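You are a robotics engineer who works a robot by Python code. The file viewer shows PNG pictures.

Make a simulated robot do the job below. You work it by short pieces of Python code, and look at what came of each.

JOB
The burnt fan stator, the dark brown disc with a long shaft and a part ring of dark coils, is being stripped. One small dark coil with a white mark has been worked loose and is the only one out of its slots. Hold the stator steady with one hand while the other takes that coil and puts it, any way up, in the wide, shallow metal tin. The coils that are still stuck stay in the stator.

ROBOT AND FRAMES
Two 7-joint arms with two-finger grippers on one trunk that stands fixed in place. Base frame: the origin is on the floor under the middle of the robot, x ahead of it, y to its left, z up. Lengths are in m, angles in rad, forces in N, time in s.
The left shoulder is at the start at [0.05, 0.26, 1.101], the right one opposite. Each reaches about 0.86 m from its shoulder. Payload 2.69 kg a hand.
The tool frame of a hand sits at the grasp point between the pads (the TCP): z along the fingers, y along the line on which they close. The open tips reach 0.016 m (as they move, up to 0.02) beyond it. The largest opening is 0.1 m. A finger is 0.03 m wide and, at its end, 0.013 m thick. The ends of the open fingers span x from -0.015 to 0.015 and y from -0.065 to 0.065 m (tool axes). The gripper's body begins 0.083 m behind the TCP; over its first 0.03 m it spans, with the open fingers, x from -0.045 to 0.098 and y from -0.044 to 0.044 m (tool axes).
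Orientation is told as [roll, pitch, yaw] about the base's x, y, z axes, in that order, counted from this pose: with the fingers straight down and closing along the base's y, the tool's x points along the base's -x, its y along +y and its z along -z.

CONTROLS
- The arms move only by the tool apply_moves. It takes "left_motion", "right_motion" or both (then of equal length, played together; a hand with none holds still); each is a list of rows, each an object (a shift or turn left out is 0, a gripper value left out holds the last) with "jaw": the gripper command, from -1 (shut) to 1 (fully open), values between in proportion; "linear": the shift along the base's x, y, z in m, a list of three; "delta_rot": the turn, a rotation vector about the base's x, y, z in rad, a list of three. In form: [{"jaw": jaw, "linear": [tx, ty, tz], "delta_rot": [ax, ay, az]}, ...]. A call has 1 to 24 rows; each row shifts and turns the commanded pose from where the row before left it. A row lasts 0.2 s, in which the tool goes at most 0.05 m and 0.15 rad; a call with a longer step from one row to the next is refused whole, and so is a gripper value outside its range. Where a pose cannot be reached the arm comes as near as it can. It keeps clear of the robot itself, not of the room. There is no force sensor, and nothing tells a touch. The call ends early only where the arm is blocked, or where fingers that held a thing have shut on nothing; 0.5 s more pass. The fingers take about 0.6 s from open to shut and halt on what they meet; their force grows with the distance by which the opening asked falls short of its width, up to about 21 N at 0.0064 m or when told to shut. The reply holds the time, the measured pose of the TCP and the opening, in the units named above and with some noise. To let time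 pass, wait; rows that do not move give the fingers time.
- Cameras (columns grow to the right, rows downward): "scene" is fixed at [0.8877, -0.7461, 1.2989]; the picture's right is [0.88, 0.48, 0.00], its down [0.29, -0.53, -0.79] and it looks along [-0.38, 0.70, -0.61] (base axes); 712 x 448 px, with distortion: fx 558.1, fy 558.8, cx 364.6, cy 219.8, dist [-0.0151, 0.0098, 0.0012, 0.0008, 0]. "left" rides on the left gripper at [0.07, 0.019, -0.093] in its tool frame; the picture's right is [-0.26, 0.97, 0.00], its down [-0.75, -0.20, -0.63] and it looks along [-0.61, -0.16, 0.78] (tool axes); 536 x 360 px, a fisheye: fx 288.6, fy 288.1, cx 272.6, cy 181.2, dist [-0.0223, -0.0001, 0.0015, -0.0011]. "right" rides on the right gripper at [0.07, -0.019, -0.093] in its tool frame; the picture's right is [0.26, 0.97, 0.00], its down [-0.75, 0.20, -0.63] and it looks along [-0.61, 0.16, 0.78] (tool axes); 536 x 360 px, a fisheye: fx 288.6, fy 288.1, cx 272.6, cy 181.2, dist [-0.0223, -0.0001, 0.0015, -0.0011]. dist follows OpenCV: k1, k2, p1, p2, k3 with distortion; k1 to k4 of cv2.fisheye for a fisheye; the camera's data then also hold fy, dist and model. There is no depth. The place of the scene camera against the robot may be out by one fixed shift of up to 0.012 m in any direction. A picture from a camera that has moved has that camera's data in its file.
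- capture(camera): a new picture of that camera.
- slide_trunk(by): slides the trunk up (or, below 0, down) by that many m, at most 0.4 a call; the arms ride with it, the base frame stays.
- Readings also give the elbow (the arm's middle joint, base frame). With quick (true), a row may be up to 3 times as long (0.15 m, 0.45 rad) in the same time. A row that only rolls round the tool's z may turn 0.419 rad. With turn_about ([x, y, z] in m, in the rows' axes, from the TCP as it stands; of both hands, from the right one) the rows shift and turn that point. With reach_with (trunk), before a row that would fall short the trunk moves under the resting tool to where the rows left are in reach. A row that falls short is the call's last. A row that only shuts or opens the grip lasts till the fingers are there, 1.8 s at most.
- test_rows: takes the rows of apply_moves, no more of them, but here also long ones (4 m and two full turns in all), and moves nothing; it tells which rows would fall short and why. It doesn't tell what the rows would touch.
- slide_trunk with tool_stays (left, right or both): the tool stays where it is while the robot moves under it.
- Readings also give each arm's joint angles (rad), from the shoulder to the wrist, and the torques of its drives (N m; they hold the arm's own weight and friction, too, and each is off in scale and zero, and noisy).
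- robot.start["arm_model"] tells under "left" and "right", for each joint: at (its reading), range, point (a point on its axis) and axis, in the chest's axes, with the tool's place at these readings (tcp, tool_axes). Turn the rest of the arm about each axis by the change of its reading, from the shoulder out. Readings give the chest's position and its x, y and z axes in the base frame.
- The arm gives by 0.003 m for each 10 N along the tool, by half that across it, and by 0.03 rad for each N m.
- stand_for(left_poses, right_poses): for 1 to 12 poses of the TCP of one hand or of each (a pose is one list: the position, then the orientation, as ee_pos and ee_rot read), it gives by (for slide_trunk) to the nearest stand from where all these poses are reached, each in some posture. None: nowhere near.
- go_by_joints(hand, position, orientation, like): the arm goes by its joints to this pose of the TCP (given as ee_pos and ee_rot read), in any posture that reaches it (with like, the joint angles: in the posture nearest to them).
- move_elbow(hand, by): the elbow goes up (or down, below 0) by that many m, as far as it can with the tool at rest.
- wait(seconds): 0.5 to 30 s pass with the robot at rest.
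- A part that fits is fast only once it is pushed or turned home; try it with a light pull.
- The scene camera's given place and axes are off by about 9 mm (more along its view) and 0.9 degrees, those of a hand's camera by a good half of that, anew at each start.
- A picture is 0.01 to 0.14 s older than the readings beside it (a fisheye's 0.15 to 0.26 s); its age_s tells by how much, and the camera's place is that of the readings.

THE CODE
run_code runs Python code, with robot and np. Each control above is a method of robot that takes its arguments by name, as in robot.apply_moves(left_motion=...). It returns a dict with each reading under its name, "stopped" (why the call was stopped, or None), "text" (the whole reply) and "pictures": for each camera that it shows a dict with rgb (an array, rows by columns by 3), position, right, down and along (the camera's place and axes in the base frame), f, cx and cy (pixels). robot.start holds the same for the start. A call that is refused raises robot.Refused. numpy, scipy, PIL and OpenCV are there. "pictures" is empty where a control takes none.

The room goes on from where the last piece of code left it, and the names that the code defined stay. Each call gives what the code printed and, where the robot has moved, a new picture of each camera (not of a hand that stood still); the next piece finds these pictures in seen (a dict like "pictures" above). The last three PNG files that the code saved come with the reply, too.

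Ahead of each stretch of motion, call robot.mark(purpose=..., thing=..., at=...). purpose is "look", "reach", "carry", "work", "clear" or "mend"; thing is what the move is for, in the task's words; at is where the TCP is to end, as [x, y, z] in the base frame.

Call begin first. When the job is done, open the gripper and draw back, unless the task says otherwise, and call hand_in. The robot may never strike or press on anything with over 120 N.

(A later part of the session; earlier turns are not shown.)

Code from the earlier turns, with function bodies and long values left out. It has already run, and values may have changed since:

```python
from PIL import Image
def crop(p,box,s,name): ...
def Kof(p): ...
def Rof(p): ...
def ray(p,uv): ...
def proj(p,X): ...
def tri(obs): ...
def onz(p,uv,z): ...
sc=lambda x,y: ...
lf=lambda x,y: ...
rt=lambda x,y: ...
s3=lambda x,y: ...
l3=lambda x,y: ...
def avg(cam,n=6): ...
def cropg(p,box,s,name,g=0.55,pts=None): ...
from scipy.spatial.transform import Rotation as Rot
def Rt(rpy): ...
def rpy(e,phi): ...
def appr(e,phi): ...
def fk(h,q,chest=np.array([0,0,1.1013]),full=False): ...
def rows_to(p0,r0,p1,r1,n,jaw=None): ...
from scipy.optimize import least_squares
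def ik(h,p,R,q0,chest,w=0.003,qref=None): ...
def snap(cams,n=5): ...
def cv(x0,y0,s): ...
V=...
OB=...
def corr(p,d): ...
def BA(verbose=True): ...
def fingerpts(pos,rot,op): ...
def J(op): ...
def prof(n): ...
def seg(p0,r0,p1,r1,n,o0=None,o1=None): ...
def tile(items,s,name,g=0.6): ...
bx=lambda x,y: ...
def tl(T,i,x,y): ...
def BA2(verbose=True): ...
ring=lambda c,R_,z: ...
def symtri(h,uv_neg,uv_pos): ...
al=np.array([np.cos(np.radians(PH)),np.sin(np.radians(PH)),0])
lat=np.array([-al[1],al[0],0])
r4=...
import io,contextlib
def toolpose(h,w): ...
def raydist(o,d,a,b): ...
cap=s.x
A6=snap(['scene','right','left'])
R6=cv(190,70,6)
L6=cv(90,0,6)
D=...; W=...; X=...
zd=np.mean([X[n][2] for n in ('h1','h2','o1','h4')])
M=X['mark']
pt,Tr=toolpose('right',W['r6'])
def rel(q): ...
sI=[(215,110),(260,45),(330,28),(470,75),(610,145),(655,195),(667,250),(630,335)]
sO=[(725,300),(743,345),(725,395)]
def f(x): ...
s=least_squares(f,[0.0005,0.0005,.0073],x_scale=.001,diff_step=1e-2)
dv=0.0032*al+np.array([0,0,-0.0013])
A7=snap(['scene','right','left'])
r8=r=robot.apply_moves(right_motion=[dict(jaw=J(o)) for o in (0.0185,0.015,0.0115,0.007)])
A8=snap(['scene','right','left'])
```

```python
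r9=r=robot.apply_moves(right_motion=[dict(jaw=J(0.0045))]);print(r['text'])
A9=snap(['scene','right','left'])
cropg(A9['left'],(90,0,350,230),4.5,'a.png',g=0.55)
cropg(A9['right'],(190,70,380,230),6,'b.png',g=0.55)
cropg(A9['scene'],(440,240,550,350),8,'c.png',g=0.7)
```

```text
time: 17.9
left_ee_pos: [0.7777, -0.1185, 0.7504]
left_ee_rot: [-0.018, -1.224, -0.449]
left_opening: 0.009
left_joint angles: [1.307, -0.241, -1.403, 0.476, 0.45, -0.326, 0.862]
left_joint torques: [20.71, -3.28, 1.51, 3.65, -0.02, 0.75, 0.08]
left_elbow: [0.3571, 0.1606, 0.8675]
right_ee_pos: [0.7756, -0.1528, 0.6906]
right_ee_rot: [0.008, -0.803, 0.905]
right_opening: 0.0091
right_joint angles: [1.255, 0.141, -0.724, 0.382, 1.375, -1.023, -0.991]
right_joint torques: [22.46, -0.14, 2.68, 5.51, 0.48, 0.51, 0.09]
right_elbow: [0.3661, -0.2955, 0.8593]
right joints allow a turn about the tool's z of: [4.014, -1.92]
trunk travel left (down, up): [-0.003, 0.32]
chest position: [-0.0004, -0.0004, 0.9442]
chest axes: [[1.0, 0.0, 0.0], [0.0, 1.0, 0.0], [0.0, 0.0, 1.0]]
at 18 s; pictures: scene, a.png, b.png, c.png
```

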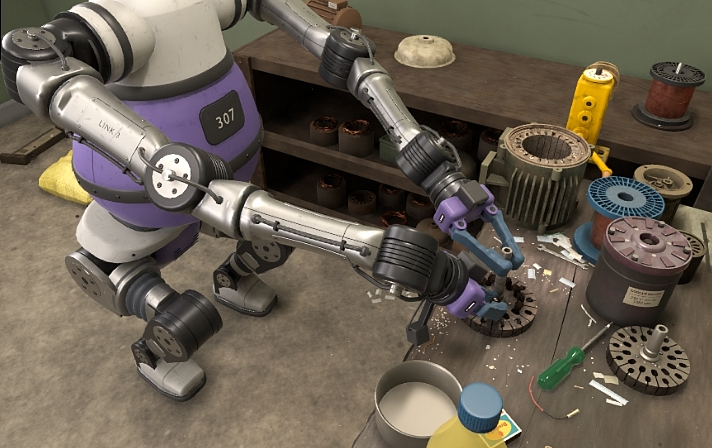

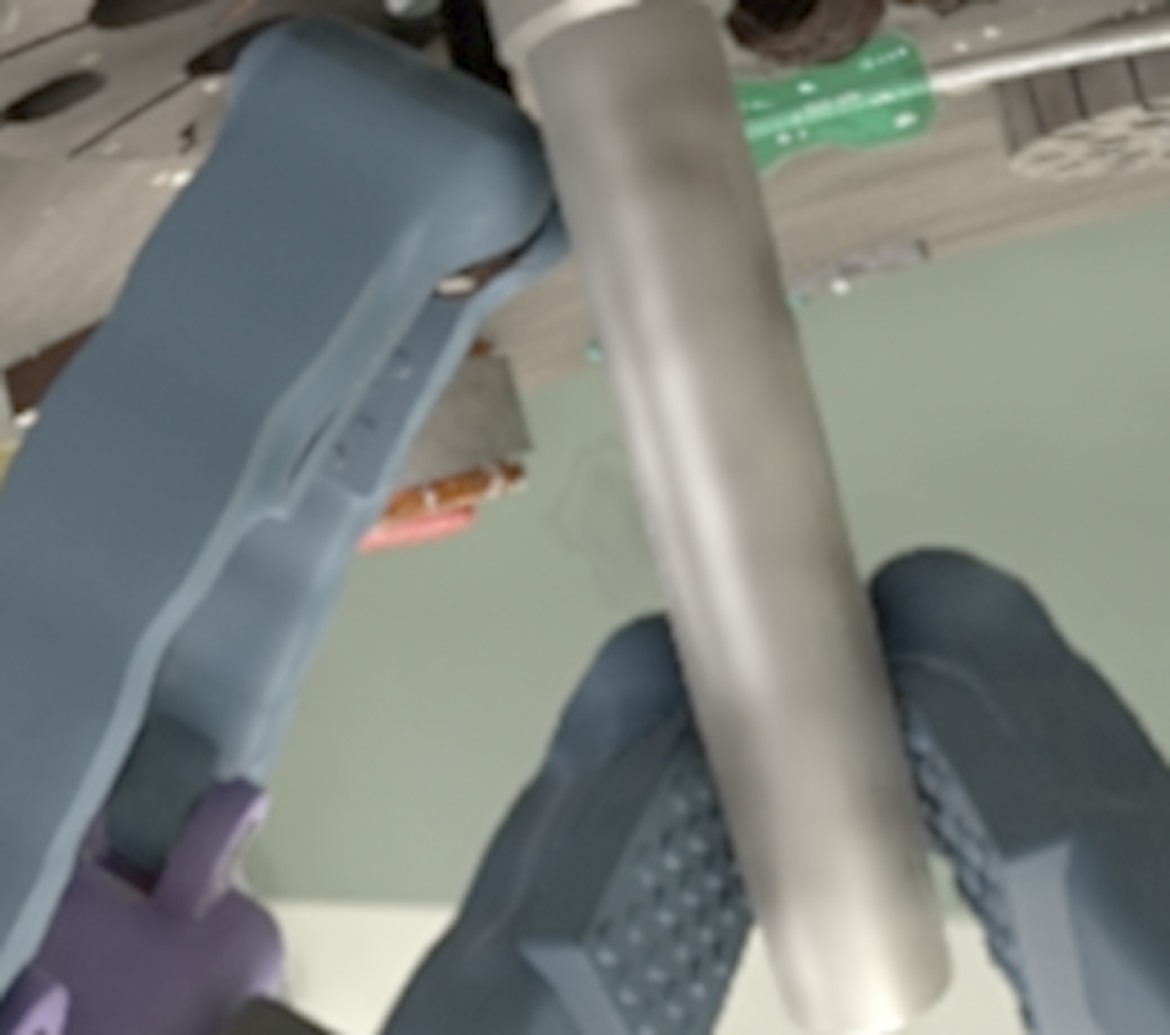

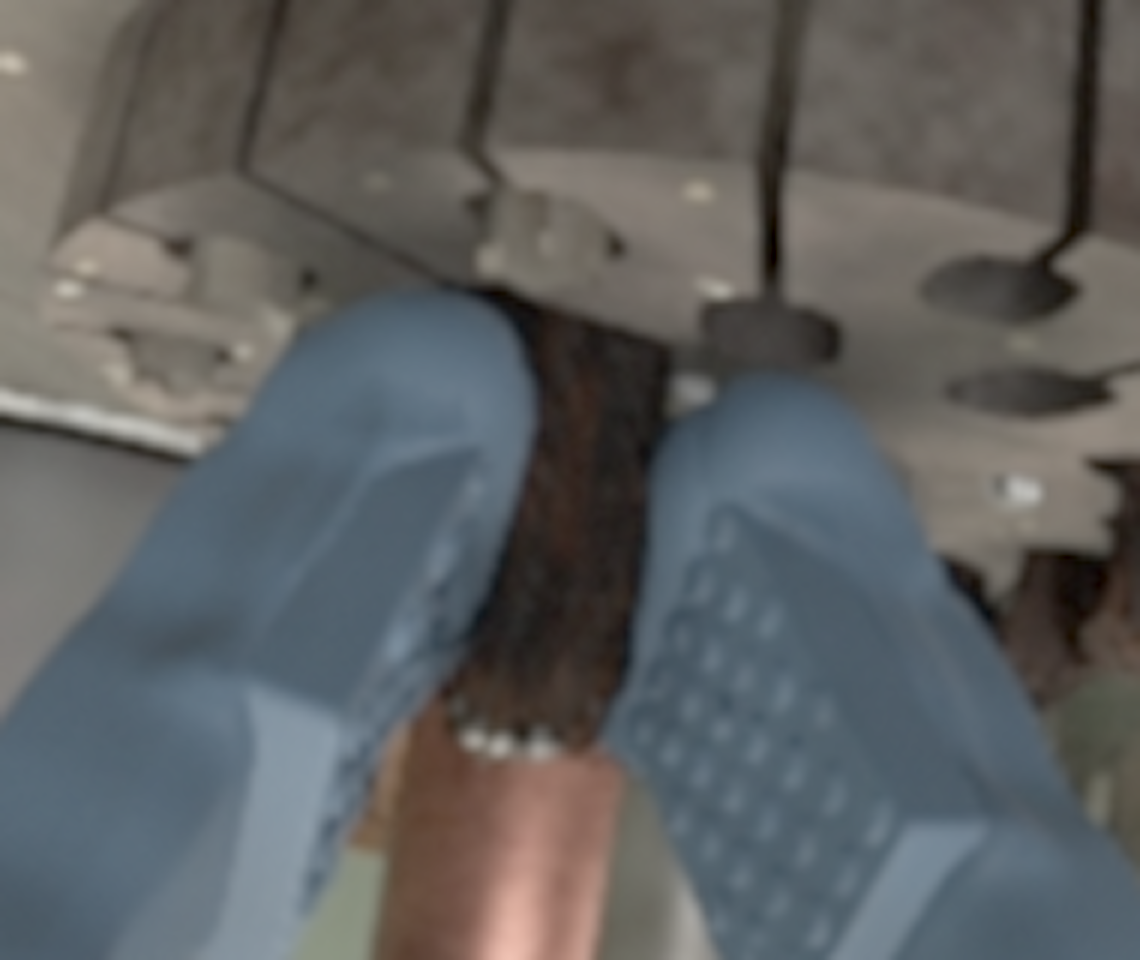

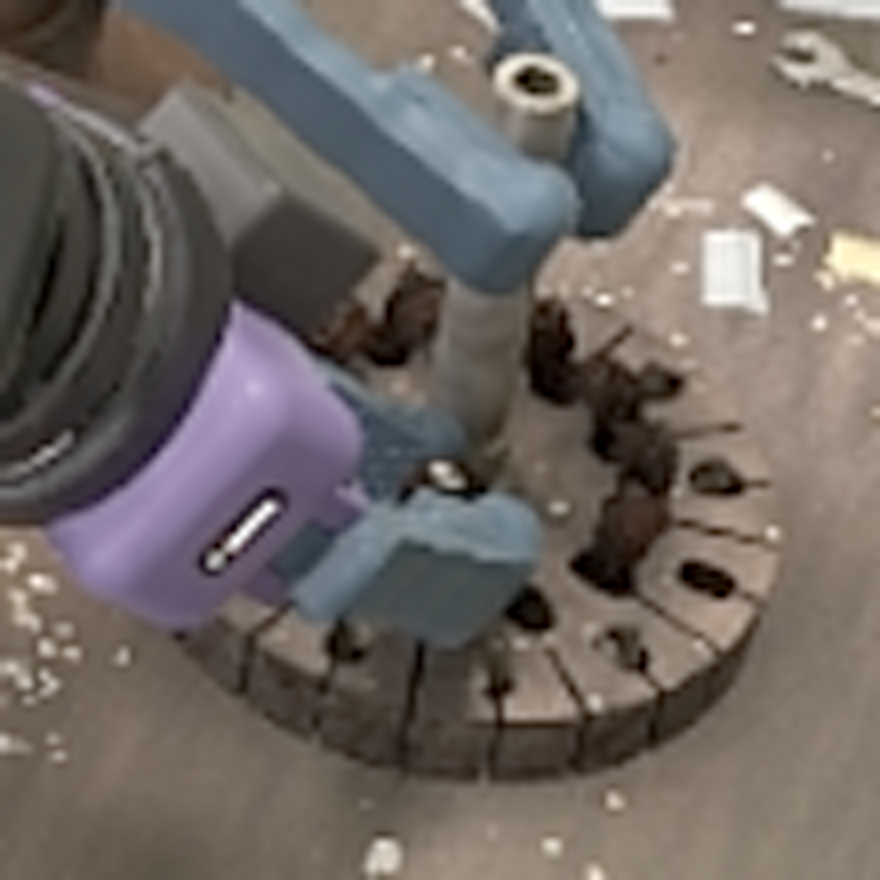

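```python
S7=cv(360,345,7);L37=cv(20,70,7)
rimS=[S7(*u) for u in [(108,360),(122,428),(160,500),(275,598),(440,645),(524,135),(595,168),(650,213),(705,305),(380,110)]]
rimL=[L37(*u) for u in [(130,550),(197,495),(344,435),(437,405),(600,380),(720,385),(755,412),(620,500),(430,553),(240,580)]]
def f(x):
    res=[]
    rg=np.array([[x[0]+x[2]*np.cos(t),x[1]+x[2]*np.sin(t),x[3]] for t in np.linspace(0,2*np.pi,3000)])
    for w,us in((W['s'],rimS),(W['l3'],rimL)):
        pp=proj(w,rg);res+=[np.linalg.norm(pp-u,axis=1).min() for u in us]
    return res
s=least_squares(f,[.749,-.353,.055,.694],x_scale=.001,diff_step=2e-4);tin=s.x;print(tin*1000,np.round(s.fun,1))
for u in [(385,257),(250,290),(560,312),(170,360)]:
    zs=np.linspace(0.63,0.69,121);print(zs[np.argmin([abs(np.linalg.norm(onz(W['s'],S7(*u),z)[:2]-tin[:2])-(tin[2]-0.001)) for z in zs])])
print('bench',X['paper'][2],X['crumb'][2],'zd',zd)
from scipy.interpolate import PchipInterpolator
def path(ks,ps,rs,ops=None):
    ip=PchipInterpolator(ks,np.array(ps,float));ir=PchipInterpolator(ks,np.array(rs,float));out=[]
    for k in range(1,ks[-1]+1):
        row=dict(linear=(ip(k)-ip(k-1)).tolist(),delta_rot=Rot.from_matrix(Rt(ir(k))@Rt(ir(k-1)).T).as_rotvec().tolist())
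        if ops is not None: row['jaw']=J(np.interp(k,ks,ops))
        out.append(row)
    return out
p0=np.array(r['right_ee_pos']);r0_=np.array(r['right_ee_rot'])
over=np.array([0.746,-0.353,0.735])
carry=path([0,2,5,10,14],[p0,p0-0.004*al+[0,0,0.009],p0-0.035*al+[0,0,0.045],[0.746,-0.30,0.752],over],[r0_,r0_,r0_,rpy(47,24),rpy(48,12)])
print(np.array([np.r_[x['linear'],np.linalg.norm(x['delta_rot'])] for x in carry]))
print(robot.test_rows(right_motion=carry+[dict(linear=[0,0,-0.03])]*2)['text'])
```

```text
[ 750.312 -352.414   54.536  693.735] [0.6 0.2 0.2 0.6 0.1 0.4 0.  0.  0.8 0.1 0.3 0.8 0.6 0.3 0.6 0.8 0.5 0.3 0.2 0.1]
0.649
0.648
0.648
0.645
bench 0.6471308456657087 0.6479268551497607 zd 0.6654873051486114
[[-0.001 -0.001  0.003  0.   ]
 [-0.002 -0.002  0.006  0.   ]
 [-0.005 -0.005  0.011  0.   ]
 [-0.008 -0.009  0.015  0.   ]
 [-0.006 -0.011  0.01   0.   ]
 [-0.003 -0.017  0.005  0.041]
 [-0.002 -0.025  0.004  0.101]
 [-0.002 -0.029  0.004  0.13 ]
 [-0.001 -0.027  0.002  0.128]
 [-0.    -0.021  0.001  0.095]
 [ 0.    -0.016 -0.001  0.065]
 [ 0.    -0.015 -0.003  0.058]
 [ 0.    -0.012 -0.005  0.049]
 [ 0.    -0.01  -0.007  0.038]]
every row is in reach
at 18 s; pictures: scene
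```

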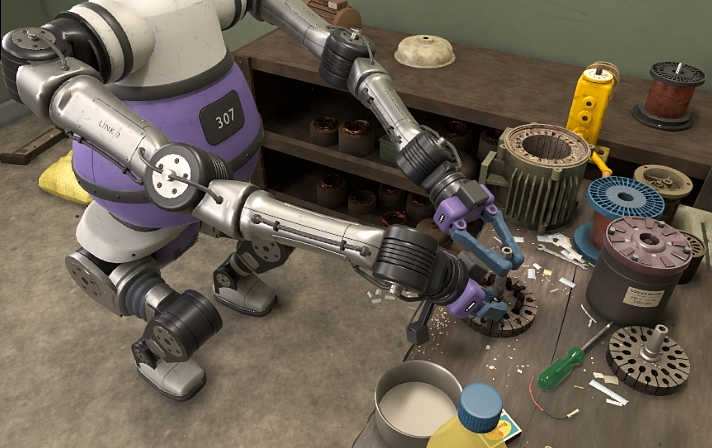

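```python
robot.mark(purpose='carry',thing='loose coil, into the wide shallow metal tin',at=[0.746,-0.353,0.676])
r10=r=robot.apply_moves(right_motion=carry);print(r['text'])
A10=snap(['scene','right','left'])
cropg(A10['left'],(0,40,200,260),4.5,'a.png',g=0.6)
cropg(A10['right'],(130,0,430,230),4,'b.png',g=0.6)
cropg(A10['scene'],(340,230,560,448),4.5,'c.png',g=0.7)
```

```text
time: 19.8
left_ee_pos: [0.7777, -0.1186, 0.7504]
left_ee_rot: [-0.018, -1.224, -0.449]
left_opening: 0.009
left_joint angles: [1.307, -0.243, -1.401, 0.475, 0.452, -0.325, 0.86]
left_joint torques: [20.35, -3.04, 1.28, 4.11, -0.11, 0.58, 0.15]
left_elbow: [0.3571, 0.1606, 0.8675]
right_ee_pos: [0.7494, -0.23, 0.7455]
right_ee_rot: [0.005, -0.783, 0.733]
right_opening: 0.0047
right_joint angles: [1.143, 0.438, -0.731, 0.929, 1.248, -1.112, -0.546]
right_joint torques: [20.76, 1.3, 4.79, 4.46, 0.34, 0.83, 0.05]
right_elbow: [0.3319, -0.3865, 0.8327]
right joints allow a turn about the tool's z of: [3.665, -2.443]
trunk travel left (down, up): [-0.003, 0.32]
chest position: [-0.0004, -0.0004, 0.9442]
chest axes: [[1.0, 0.0, 0.0], [0.0, 1.0, 0.0], [0.0, 0.0, 1.0]]
stopped in row 8 (right hand): the held thing left the tool; the commanded pose is now the measured one
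at 20 s; pictures: scene, right, a.png, b.png, c.png
```

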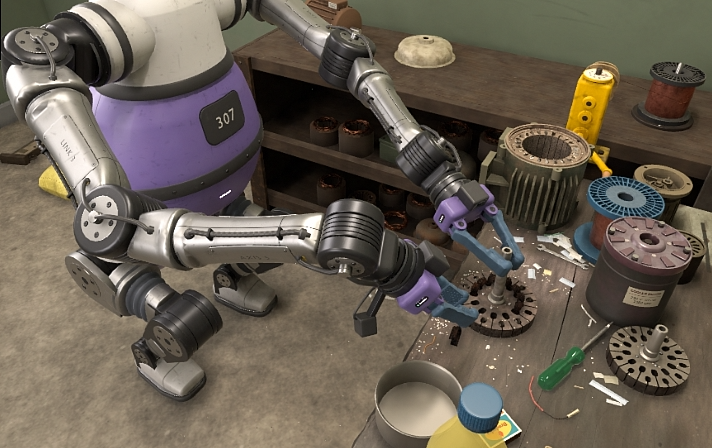

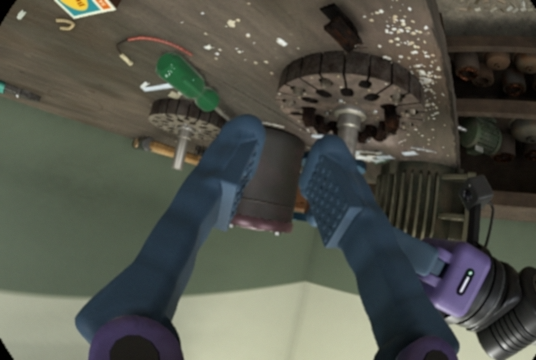

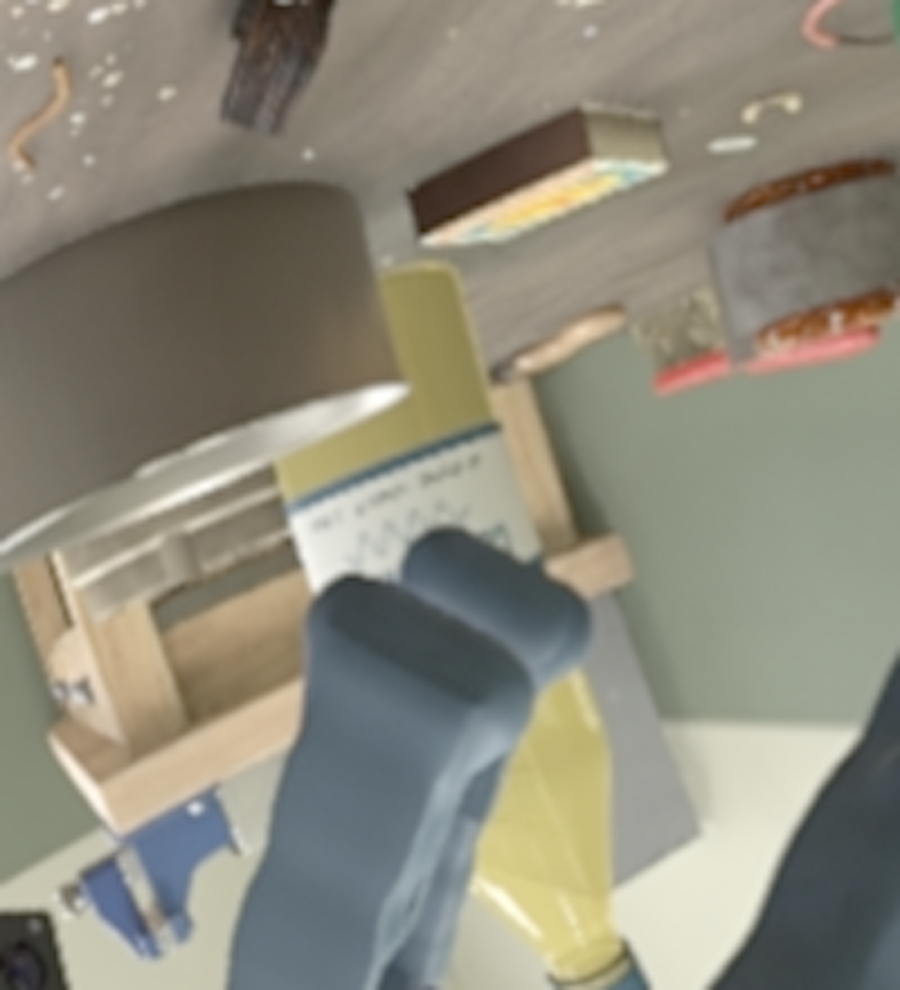

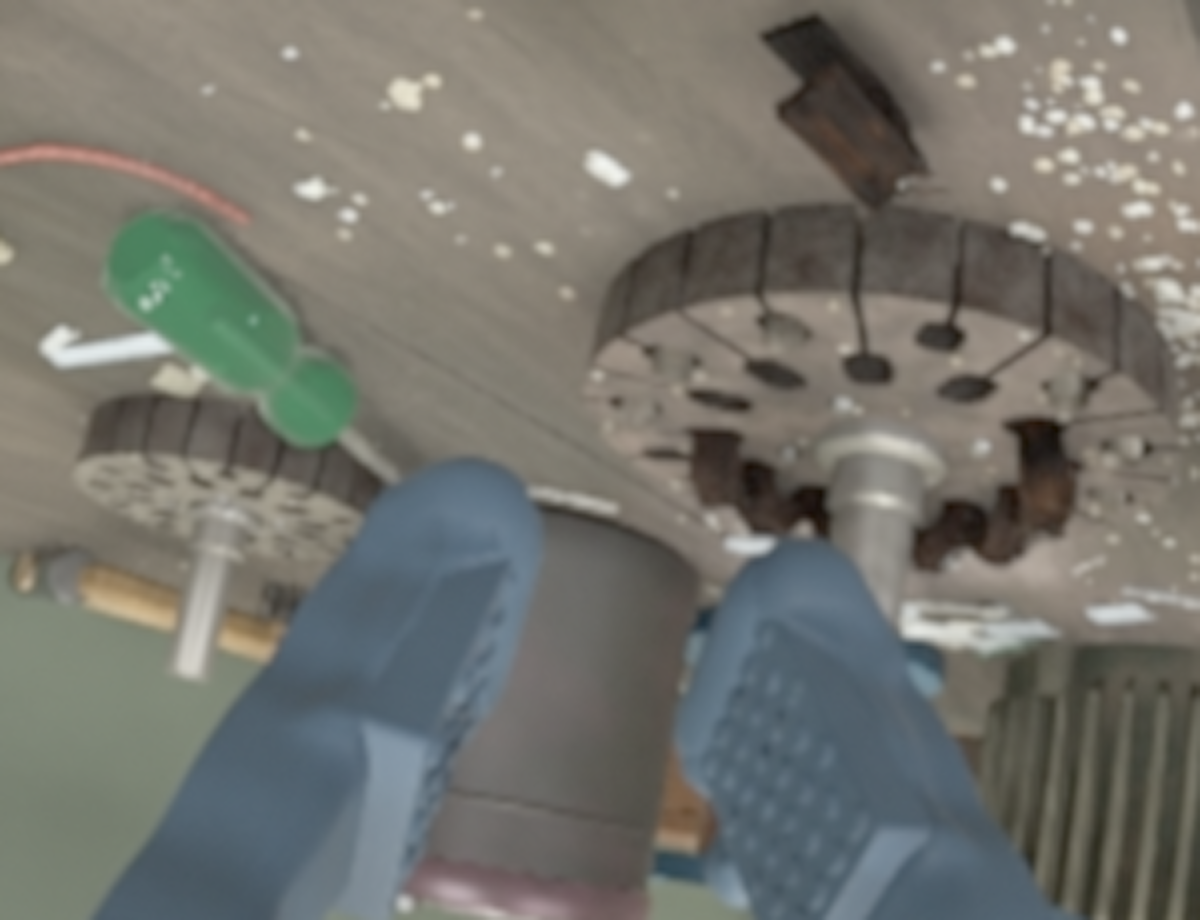

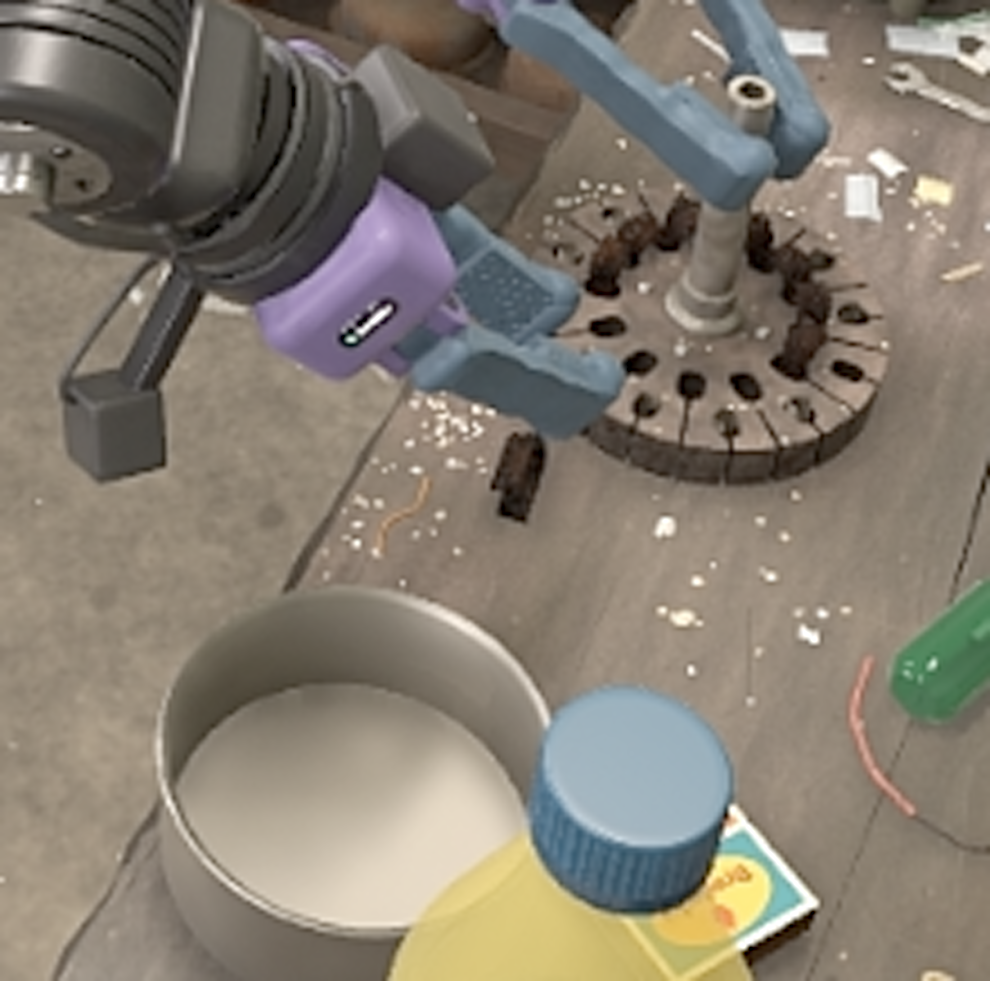

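```python
print({k:v['age_s'] for k,v in r10['pictures'].items()})
c=robot.capture(camera='right');print(c['text'],c['taken'])
ims=[c['pictures']['right']['rgb']]+([r10['pictures']['right']['rgb']] if 'right' in r10['pictures'] else [])
Image.fromarray(np.hstack(ims)).save('a.png')
A11=snap(['scene','right','left'])
cropg(A11['right'],(300,0,380,65),14,'b.png',g=0.45)
cropg(A11['scene'],(435,315,480,355),22,'c.png',g=0.45)
```

```text
{}
taken
at 20 s; pictures: a.png, b.png, c.png
```

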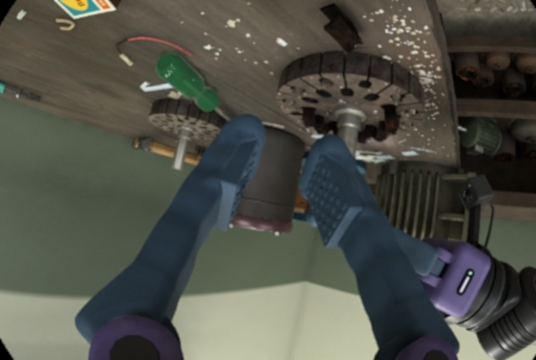

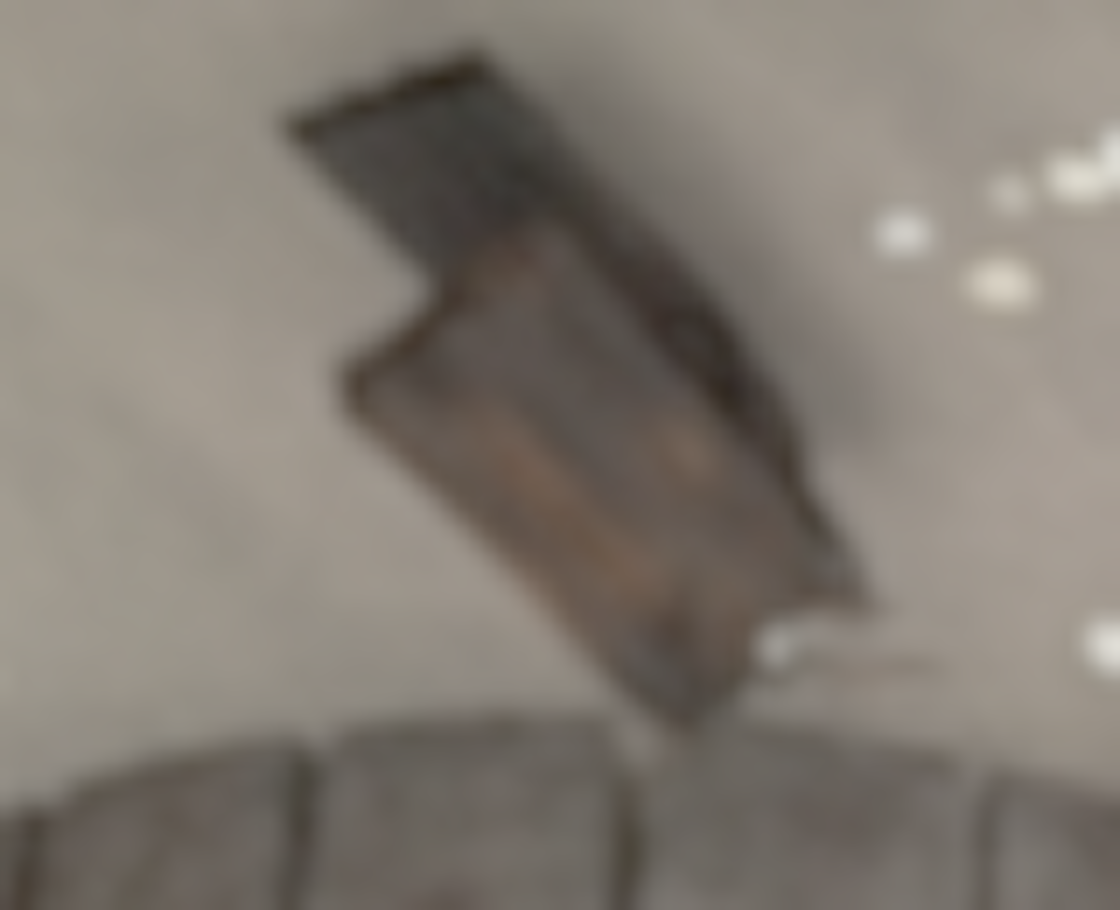

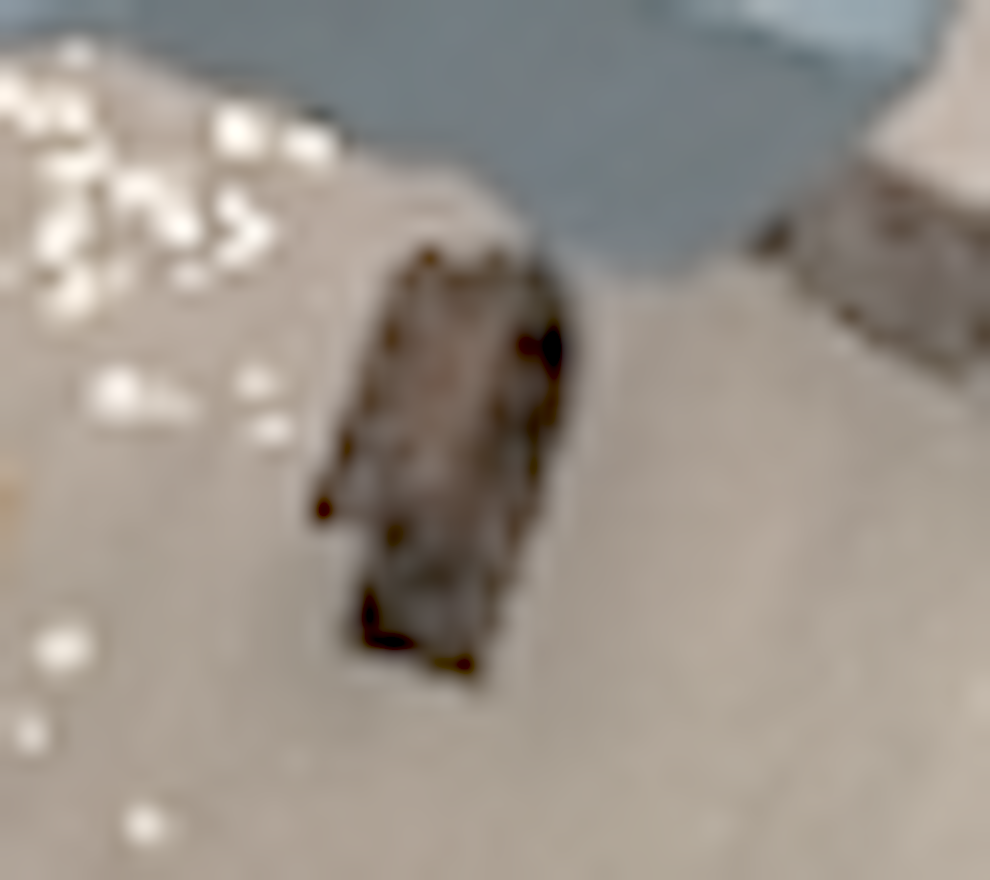

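```python
r11=r=robot.wait(seconds=0.5);print(r['text'])
A12=snap(['scene','right','left'])
Image.fromarray(np.hstack([A11['right']['rgb'],A12['right']['rgb']])).save('a.png')
cropg(A12['right'],(300,0,380,65),14,'b.png',g=0.45)
cropg(A12['left'],(20,10,110,90),11,'c.png',g=0.45)
```

```text
time: 20.3
left_ee_pos: [0.7777, -0.1186, 0.7504]
left_ee_rot: [-0.018, -1.224, -0.449]
left_opening: 0.009
left_joint angles: [1.307, -0.243, -1.401, 0.476, 0.45, -0.326, 0.86]
left_joint torques: [20.29, -2.88, 1.67, 4.28, -0.07, 0.72, 0.09]
left_elbow: [0.3571, 0.1606, 0.8675]
right_ee_pos: [0.7496, -0.2297, 0.7454]
right_ee_rot: [0.007, -0.782, 0.735]
right_opening: 0.0047
right_joint angles: [1.143, 0.436, -0.731, 0.925, 1.248, -1.112, -0.548]
right_joint torques: [20.95, 0.82, 4.9, 4.55, 0.35, 0.72, 0.01]
right_elbow: [0.3319, -0.3883, 0.8336]
trunk travel left (down, up): [-0.003, 0.32]
chest position: [-0.0004, -0.0004, 0.9442]
chest axes: [[1.0, 0.0, -0.0001], [0.0, 1.0, 0.0], [0.0001, 0.0, 1.0]]
at 20 s; pictures: scene, a.png, b.png, c.png
```

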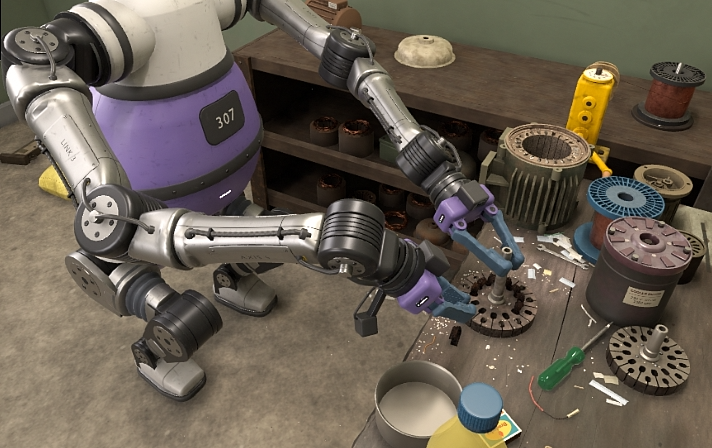

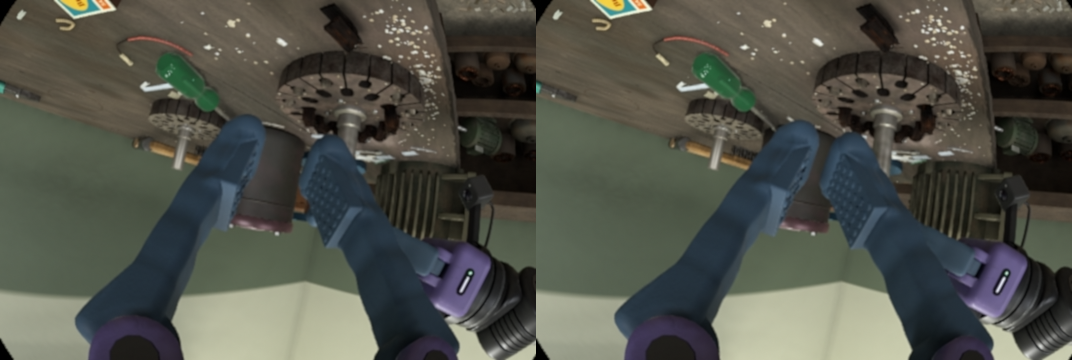

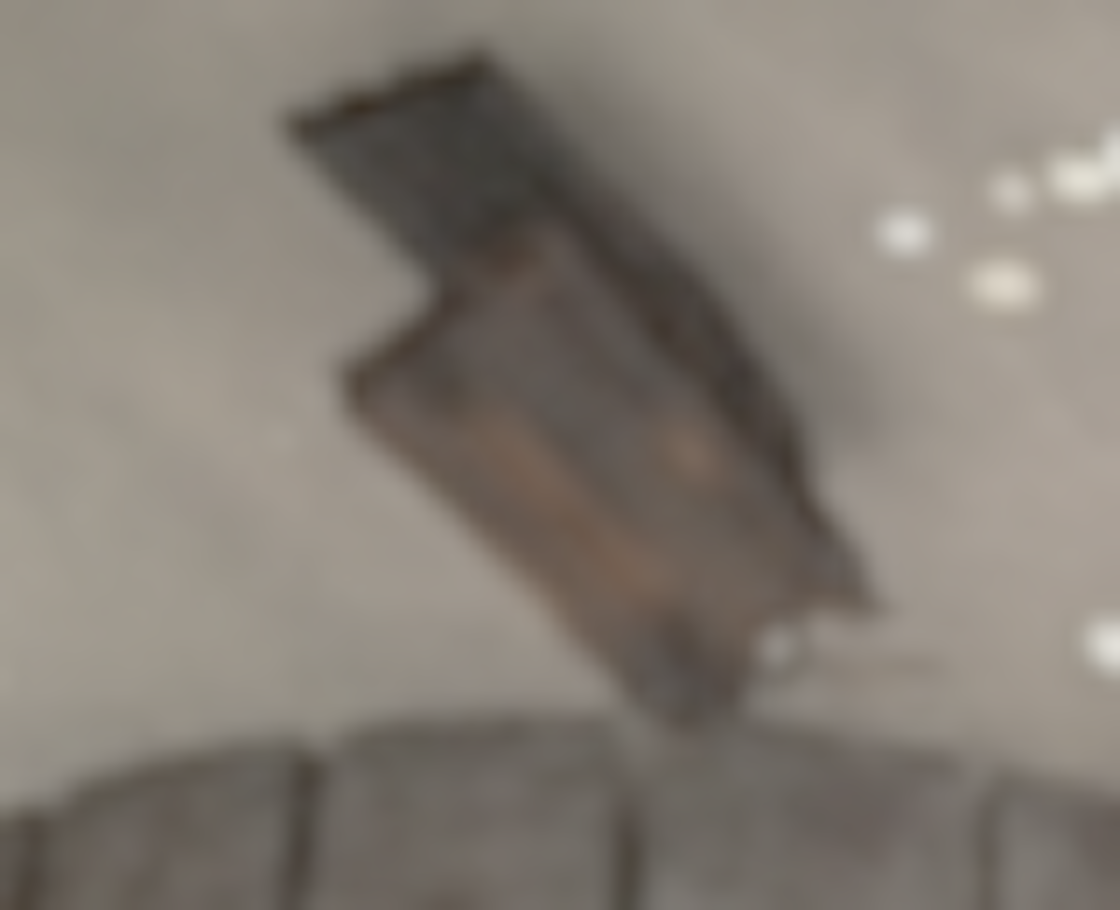

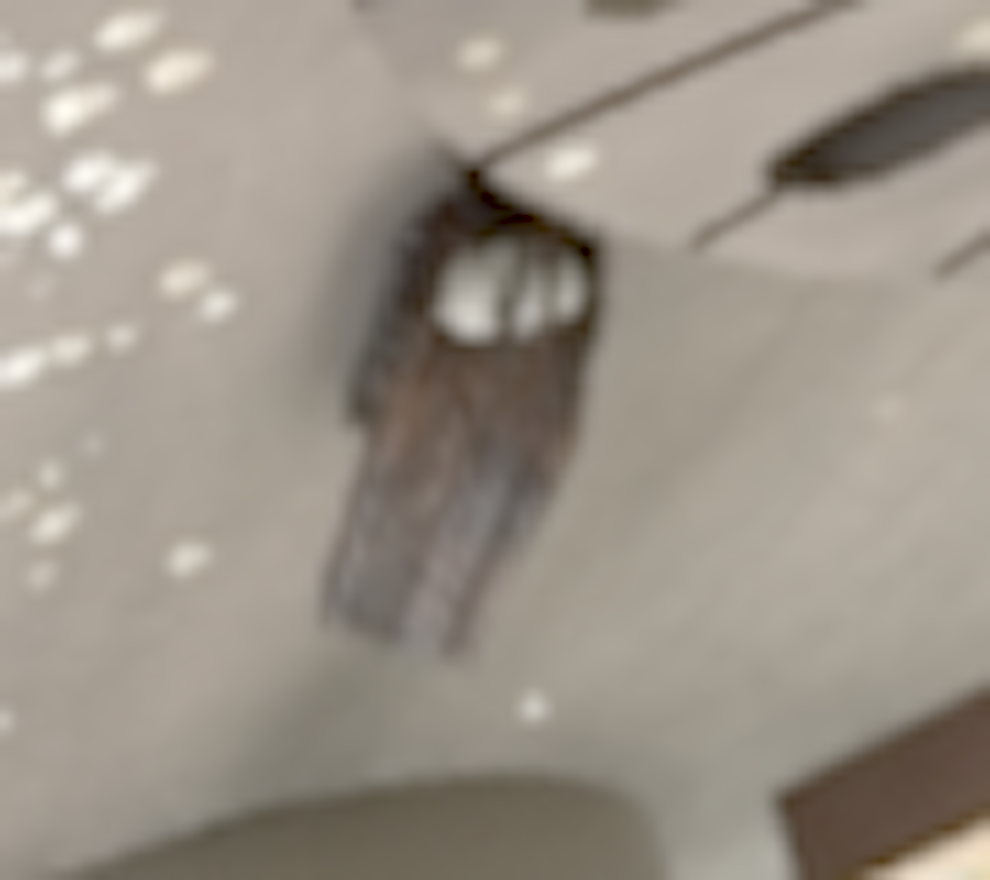

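```python
R10=cv(130,0,4);R14=cv(300,0,14);S22=cv(435,315,22);L11=cv(20,10,11)
V['r10']=('right',A10['right'])
for n,uv in dict(crumb=R10(607,168),top2=R10(190,678),paper=R10(1119,613),sleeve=(126,60)).items(): OB[n]['r10']=uv
S45=cv(340,230,4.5)
OB['crumb2']=dict(s=S45(682,618),r10=R10(405,94),r0=r4(702,347))
OB['h1b']=dict(s=S45(608,327),r10=R10(967,388))
OB['h2b']=dict(s=S45(640,362),r10=R10(868,368))
OB['h3b']=dict(s=S45(692,385),r10=R10(775,374))
OB['h4b']=dict(s=S45(746,386),r10=R10(720,400))
OB['c3']=dict(s=S22(270,428),r10=R14(903,233))
D,W,X=BA2()
w_r=dict(W['r10'],flt=A12['right']['flt']);w_s=dict(W['s'],flt=A12['scene']['flt']);w_l=corr(A12['left'],D['left'])
print('low leg end -x',tri([(w_s,S22(350,640)),(w_r,R14(485,45))])[0]*1000,'+x',tri([(w_s,S22(482,682)),(w_r,R14(280,120))])[0]*1000)
print('top leg end -x',tri([(w_s,S22(312,515)),(w_r,R14(555,220))])[0]*1000, tri([(w_l,L11(325,620)),(w_r,R14(555,220))])[0]*1000,'+x',tri([(w_l,L11(465,660)),(w_r,R14(335,390))])[0]*1000)
print('mark',tri([(w_l,L11(510,290)),(w_s,S22(480,275))])[0]*1000)
```

```text
Traceback (most recent call last):
  File "code35", line 6, in <module>
    OB['crumb2']=dict(s=S45(682,618),r10=R10(405,94),r0=r4(702,347))
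                                                        ~~^^^^^^^^^
TypeError: 'dict' object is not callable
at 20 s; pictures: none, as the robot has not moved
```

```python
OB['crumb2']=dict(s=S45(682,618),r10=R10(405,94),r0=cv(130,120,4)(702,347))
OB['h1b']=dict(s=S45(608,327),r10=R10(967,388))
OB['h2b']=dict(s=S45(640,362),r10=R10(868,368))
OB['h3b']=dict(s=S45(692,385),r10=R10(775,374))
OB['h4b']=dict(s=S45(746,386),r10=R10(720,400))
OB['c3']=dict(s=S22(270,428),r10=R14(903,233))
D,W,X=BA2()
w_r=dict(W['r10'],flt=A12['right']['flt']);w_s=dict(W['s'],flt=A12['scene']['flt']);w_l=corr(A12['left'],D['left'])
print('low leg end -x',tri([(w_s,S22(350,640)),(w_r,R14(485,45))])[0]*1000,'+x',tri([(w_s,S22(482,682)),(w_r,R14(280,120))])[0]*1000)
print('top leg end -x',tri([(w_s,S22(312,515)),(w_r,R14(555,220))])[0]*1000, tri([(w_l,L11(325,620)),(w_r,R14(555,220))])[0]*1000,'+x',tri([(w_l,L11(465,660)),(w_r,R14(335,390))])[0]*1000)
print('mark',tri([(w_l,L11(510,290)),(w_s,S22(480,275))])[0]*1000)
print('tcp cam',toolpose('right',W['r10'])[0]*1000,r['right_ee_pos'])
```

```text
rms 0.7347157521303658 max 3.350564179979756 g [ 10.776  44.39  -20.337  22.444 -20.057  26.657 -19.599]
[[-0.142 -0.081  0.109 -0.425 -1.317  0.861]
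 [-0.304 -0.114  0.301 -0.043 -1.584 -0.432]
 [-0.065  0.66   0.175 -1.501  0.369 -0.12 ]
 [ 0.14  -0.248  0.03   0.319  0.87  -0.673]
 [ 0.154  0.473 -0.127 -2.118  1.384 -0.303]
 [ 0.308 -0.018 -0.918  3.247  0.075 -1.046]
 [-0.405  0.749 -0.106 -0.86   0.978  0.244]
 [ 0.408 -1.177  0.046 -0.344 -0.993 -2.716]
 [ 0.718  0.091  0.857 -0.022 -0.909 -0.689]
 [ 0.035 -1.284  0.168  0.932  0.479 -0.987]
 [ 0.444  0.233 -1.873 -0.105 -0.49   2.208]
 [ 0.693  0.088  0.842  0.219  0.519 -0.5  ]
 [ 0.091 -0.052 -0.18   1.373  2.185  0.532]]
scene [ -4.682   0.392   7.311 -17.788   8.373   0.61 ] +- [1.7 2.  2.5 2.2 2.  2. ]
left [ 0.35  -1.063  5.592 15.811 -5.267 -0.433] +- [0.2 1.1 0.5 1.8 1.6 1.2]
right [-3.738 -2.086  7.406 -1.524 -5.453  3.868] +- [0.2 1.1 0.5 1.7 1.5 1.2]
h1 [ 753.021 -143.588  665.483] [0.4 0.3 1.1]
h2 [ 768.232 -153.926  665.581] [0.4 0.3 1.1]
o1 [ 750.97  -162.535  665.551] [0.4 0.3 1.1]
h4 [ 802.649 -147.779  665.59 ] [0.6 0.5 1.2]
rv1 [ 758.683 -120.605  666.494] [0.5 0.6 1.2]
rv3 [ 801.126 -121.302  665.231] [0.6 0.6 1.2]
mark [ 780.72  -146.454  693.669] [0.4 0.3 1.1]
top [ 779.634 -120.902  766.252] [0.4 0.3 0.9]
top2 [ 997.907 -121.055  722.382] [1.  0.5 1. ]
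crumb [ 792.889 -199.564  647.968] [0.5 0.4 1.2]
sleeve [ 926.096 -251.564  650.32 ] [0.9 0.5 1.2]
paper [762.463  58.45  647.186] [0.6 0.7 1.3]
yel [831.386  -0.394 647.092] [0.7 0.6 1.3]
pap2 [808.074 -16.878 647.326] [0.6 0.6 1.2]
spool [908.264 115.55  757.147] [0.9 1.  1.1]
dot [715.338  63.463 647.204] [0.6 0.7 1.3]
stick [723.98   43.19  648.643] [0.6 0.6 1.3]
cap [ 839.821 -467.453  903.206] [0.9 0.9 0.9]
crumb2 [ 809.398 -230.955  647.835] [0.6 0.5 1.3]
h1b [ 751.035 -141.487  665.124] [0.5 0.9 1.3]
h2b [ 766.048 -152.017  665.332] [0.5 0.8 1.3]
h3b [ 784.428 -152.997  665.174] [0.6 0.7 1.2]
h4b [ 800.542 -145.534  665.53 ] [0.6 0.7 1.2]
c3 [ 732.702 -205.293  647.399] [0.5 0.9 1.5]
low leg end -x [ 744.  -219.1  646.5] +x [ 753.1 -218.8  647.3]
top leg end -x [ 740.3 -219.3  657.3] [ 739.5 -222.3  660.8] +x [ 747.7 -221.4  665.6]
mark [ 743.1 -193.7  656.7]
tcp cam [ 749.556 -230.223  744.458] [0.7496, -0.2297, 0.7454]
at 20 s; pictures: none, as the robot has not moved
```

```python
def coilpts(x,L=0.028,H=0.0135,t=0.0098):
    # x: centre xyz, yaw, lean(about long axis), pitch
    prof_=[(s_,-H/2) for s_ in np.linspace(-L/2,L/2-H/2,6)]+[(L/2-H/2+H/2*np.cos(a),H/2*np.sin(a)) for a in np.linspace(-np.pi/2,np.pi/2,9)[1:-1]]+[(s_,H/2) for s_ in np.linspace(L/2-H/2,-L/2,6)]
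    Q=np.array([[s_,y,h] for y in(-t/2,t/2) for s_,h in prof_])
    return x[:3]+Rot.from_euler('xyz',[x[4],x[5],x[3]]).apply(Q)
# indices: y=-t/2 is the +x side when yaw=90deg. 0: low end, 18: top end ; +19 for the -x side
cobs=[(w_s,S22(350,640),19),(w_s,S22(482,682),0),(w_s,S22(312,515),37),(w_r,R14(485,45),19),(w_r,R14(280,120),0),(w_r,R14(338,400),18),(w_l,L11(325,620),37),(w_l,L11(465,660),18)]
def f(x):
    Q=coilpts(x);res=[(proj(w,Q[i])[0]-u)*(0.3 if w is w_l else 1) for w,u,i in cobs]
    mk=(Q[9]+Q[28])/2
    res.append((proj(w_l,mk)[0]-L11(510,285))*0.3)
    for w,u,i,j in[(w_r,R14(560,625),18,13),(w_s,S22(365,370),37,32),(w_s,S22(545,470),0,5)]:
        a,b=proj(w,Q[[i,j]]);d=(b-a)/np.linalg.norm(b-a);e=np.array(u)-a;res.append([d[0]*e[1]-d[1]*e[0]])
    return np.concatenate(res)
s=least_squares(f,[.746,-.207,.654,1.57,0,0],x_scale=[.001]*3+[.1]*3);cx=s.x;print(cx[:3]*1000,np.degrees(cx[3:]),s.fun.round(1));Q=coilpts(cx);print(Q[:,2].min(),Q[:,2].max())
cropg(w_r,(300,0,380,65),14,'a.png',g=0.45,pts=Q)
cropg(w_s,(435,315,480,355),22,'b.png',g=0.45,pts=Q)
cropg(w_l,(20,10,110,90),11,'c.png',g=0.45,pts=Q)
```

```text
[ 744.953 -206.736  655.284] [ 93.199 -14.005   3.034] [-1.3 -0.  -0.8 -0.8 -0.7 -1.3  0.4 -0.5 -0.6  1.9 -1.  -1.1 -0.4 -0.1  0.4 -1.2  0.2 -1.2  0.1  0.6 -0.2]
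0.6471756140903101 0.6637489897415344
at 20 s; pictures: a.png, b.png, c.png
```

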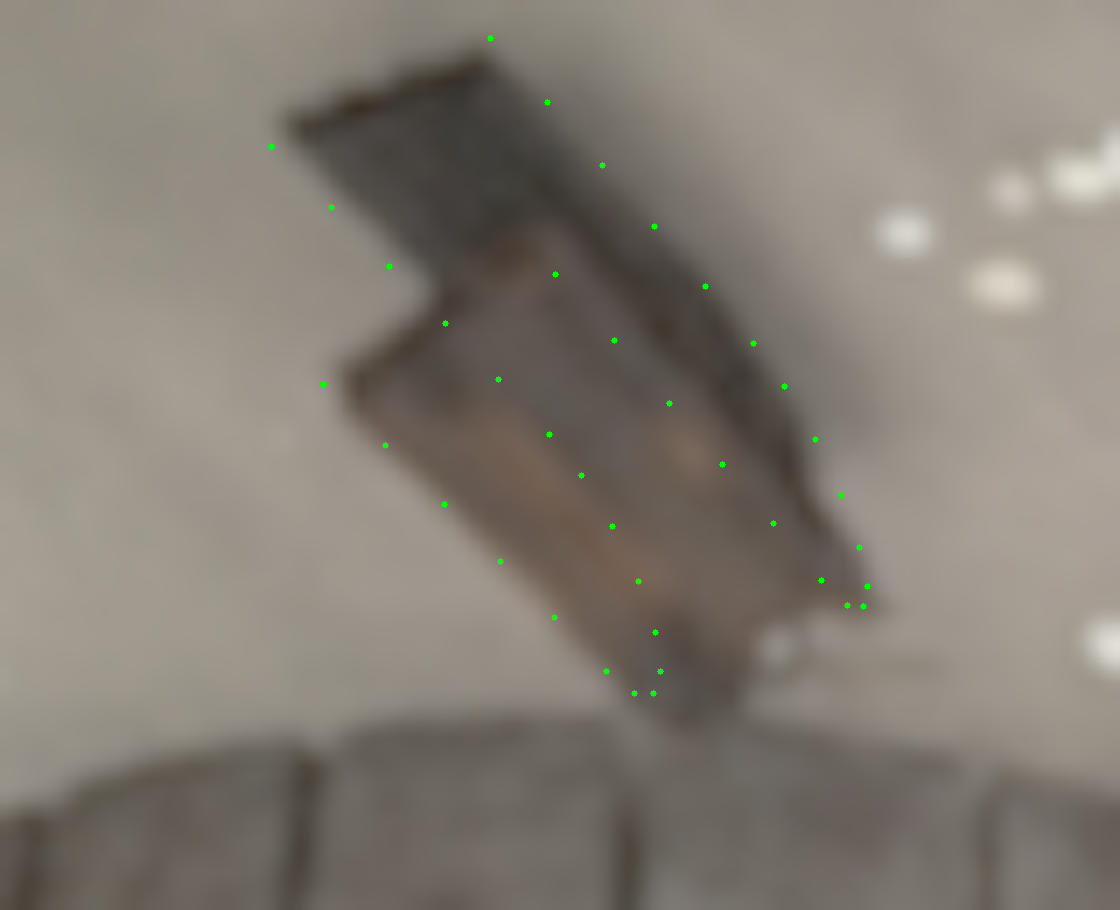

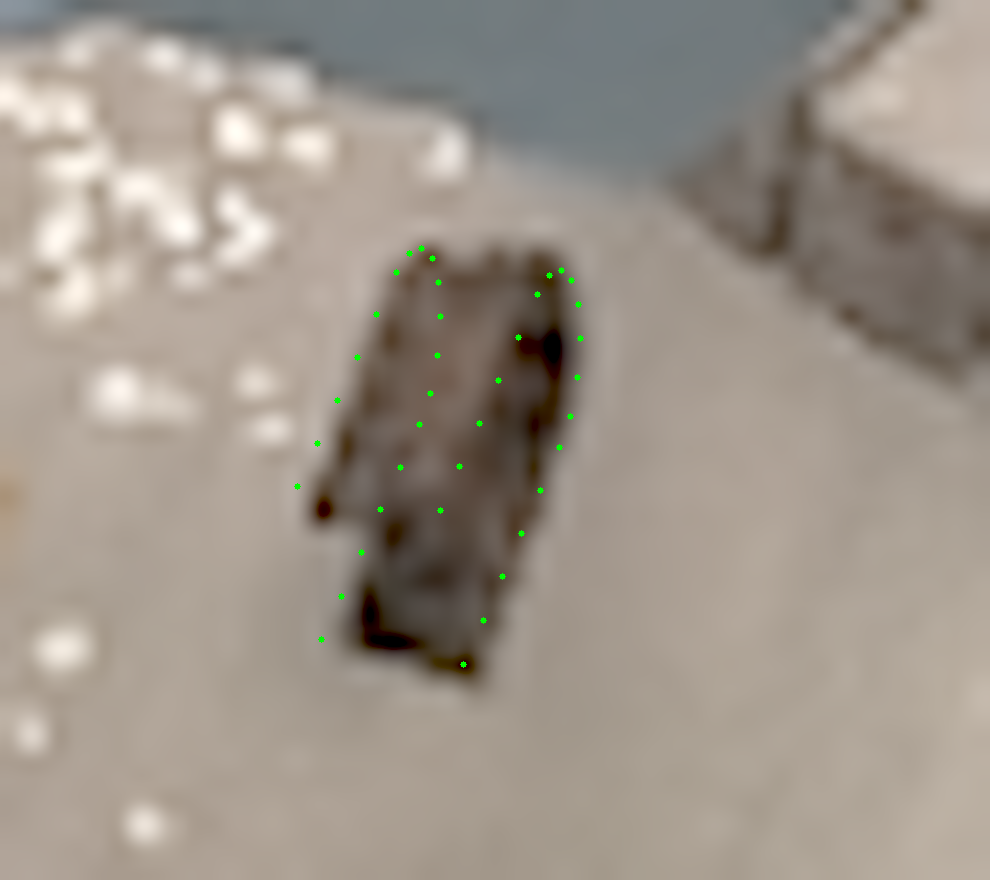

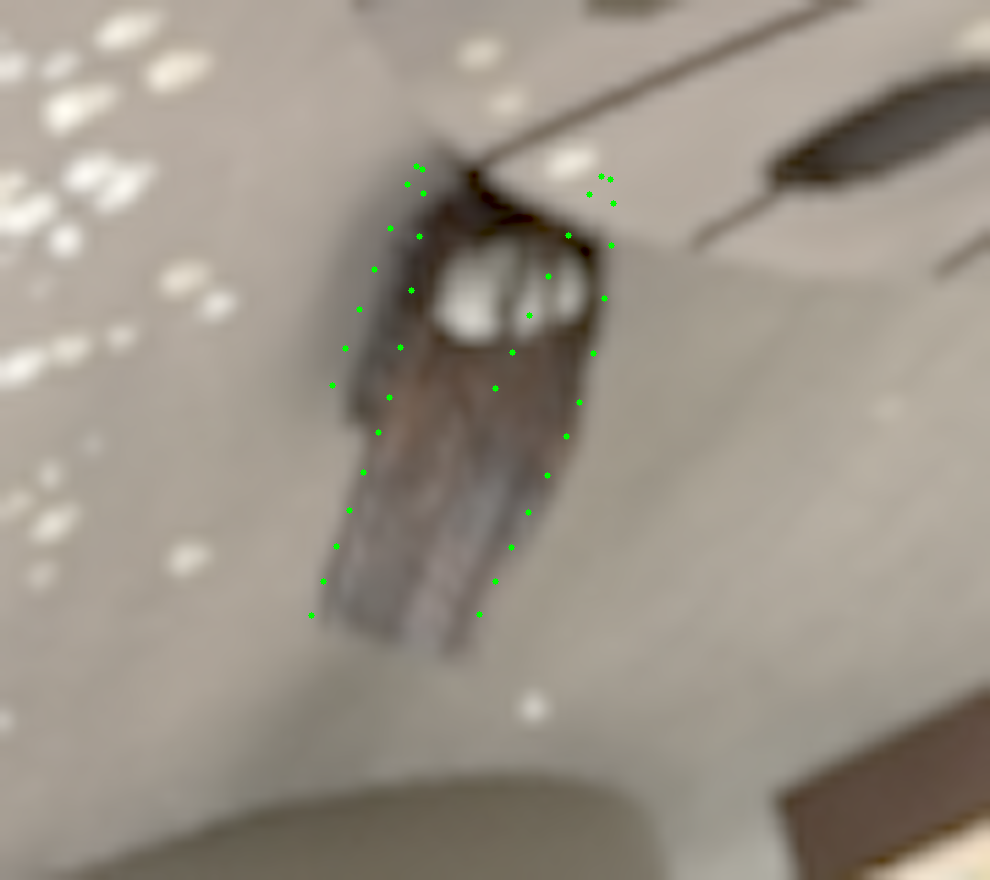

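```python
rG=[np.radians(-16),0,np.radians(93)];TG=Rt(rG);print(TG)
cc=cx[:3].copy()
# grip line passes ~2.5 mm above the coil's middle
barc=cc-0.0027*TG[:,2]; gT=barc-0.0109*TG[:,2];print('grasp tcp',gT*1000)
pre=gT+np.array([0,0,0.022])
p0=np.array(r['right_ee_pos'])
rows=seg(p0,r['right_ee_rot'],pre,rG,10)
for x,o in zip(rows,[0.014]+[0.021]*9): x['jaw']=J(o)
print(max(np.linalg.norm(x['delta_rot']) for x in rows))
print(robot.test_rows(right_motion=rows+[dict(linear=[0,0,-0.02]),dict(linear=[0.001,0,-0.003]),dict(linear=[0.002,0,-0.001])])['text'])
q,er=ik('right',gT,TG,np.array(r['right_joint angles']),np.array(r['chest position']),w=0.0005);print(q,er,fk('right',q,np.array(r['chest position']),True)[2])
```

```text
[[ 0.052 -0.96   0.275]
 [-0.999 -0.05   0.014]
 [ 0.    -0.276 -0.961]]
grasp tcp [ 741.21  -206.932  668.357]
0.12916955864549468
every row is in reach
[ 1.343  0.122 -1.09   0.458  1.002 -1.287 -1.329] 6.140260423294646e-06 [[ 0.05  -0.192  0.944]
 [ 0.05  -0.26   0.944]
 [ 0.145 -0.272  0.922]
 [ 0.373 -0.283  0.879]
 [ 0.476 -0.271  0.868]
 [ 0.685 -0.21   0.865]
 [ 0.7   -0.209  0.813]]
at 20 s; pictures: scene
```

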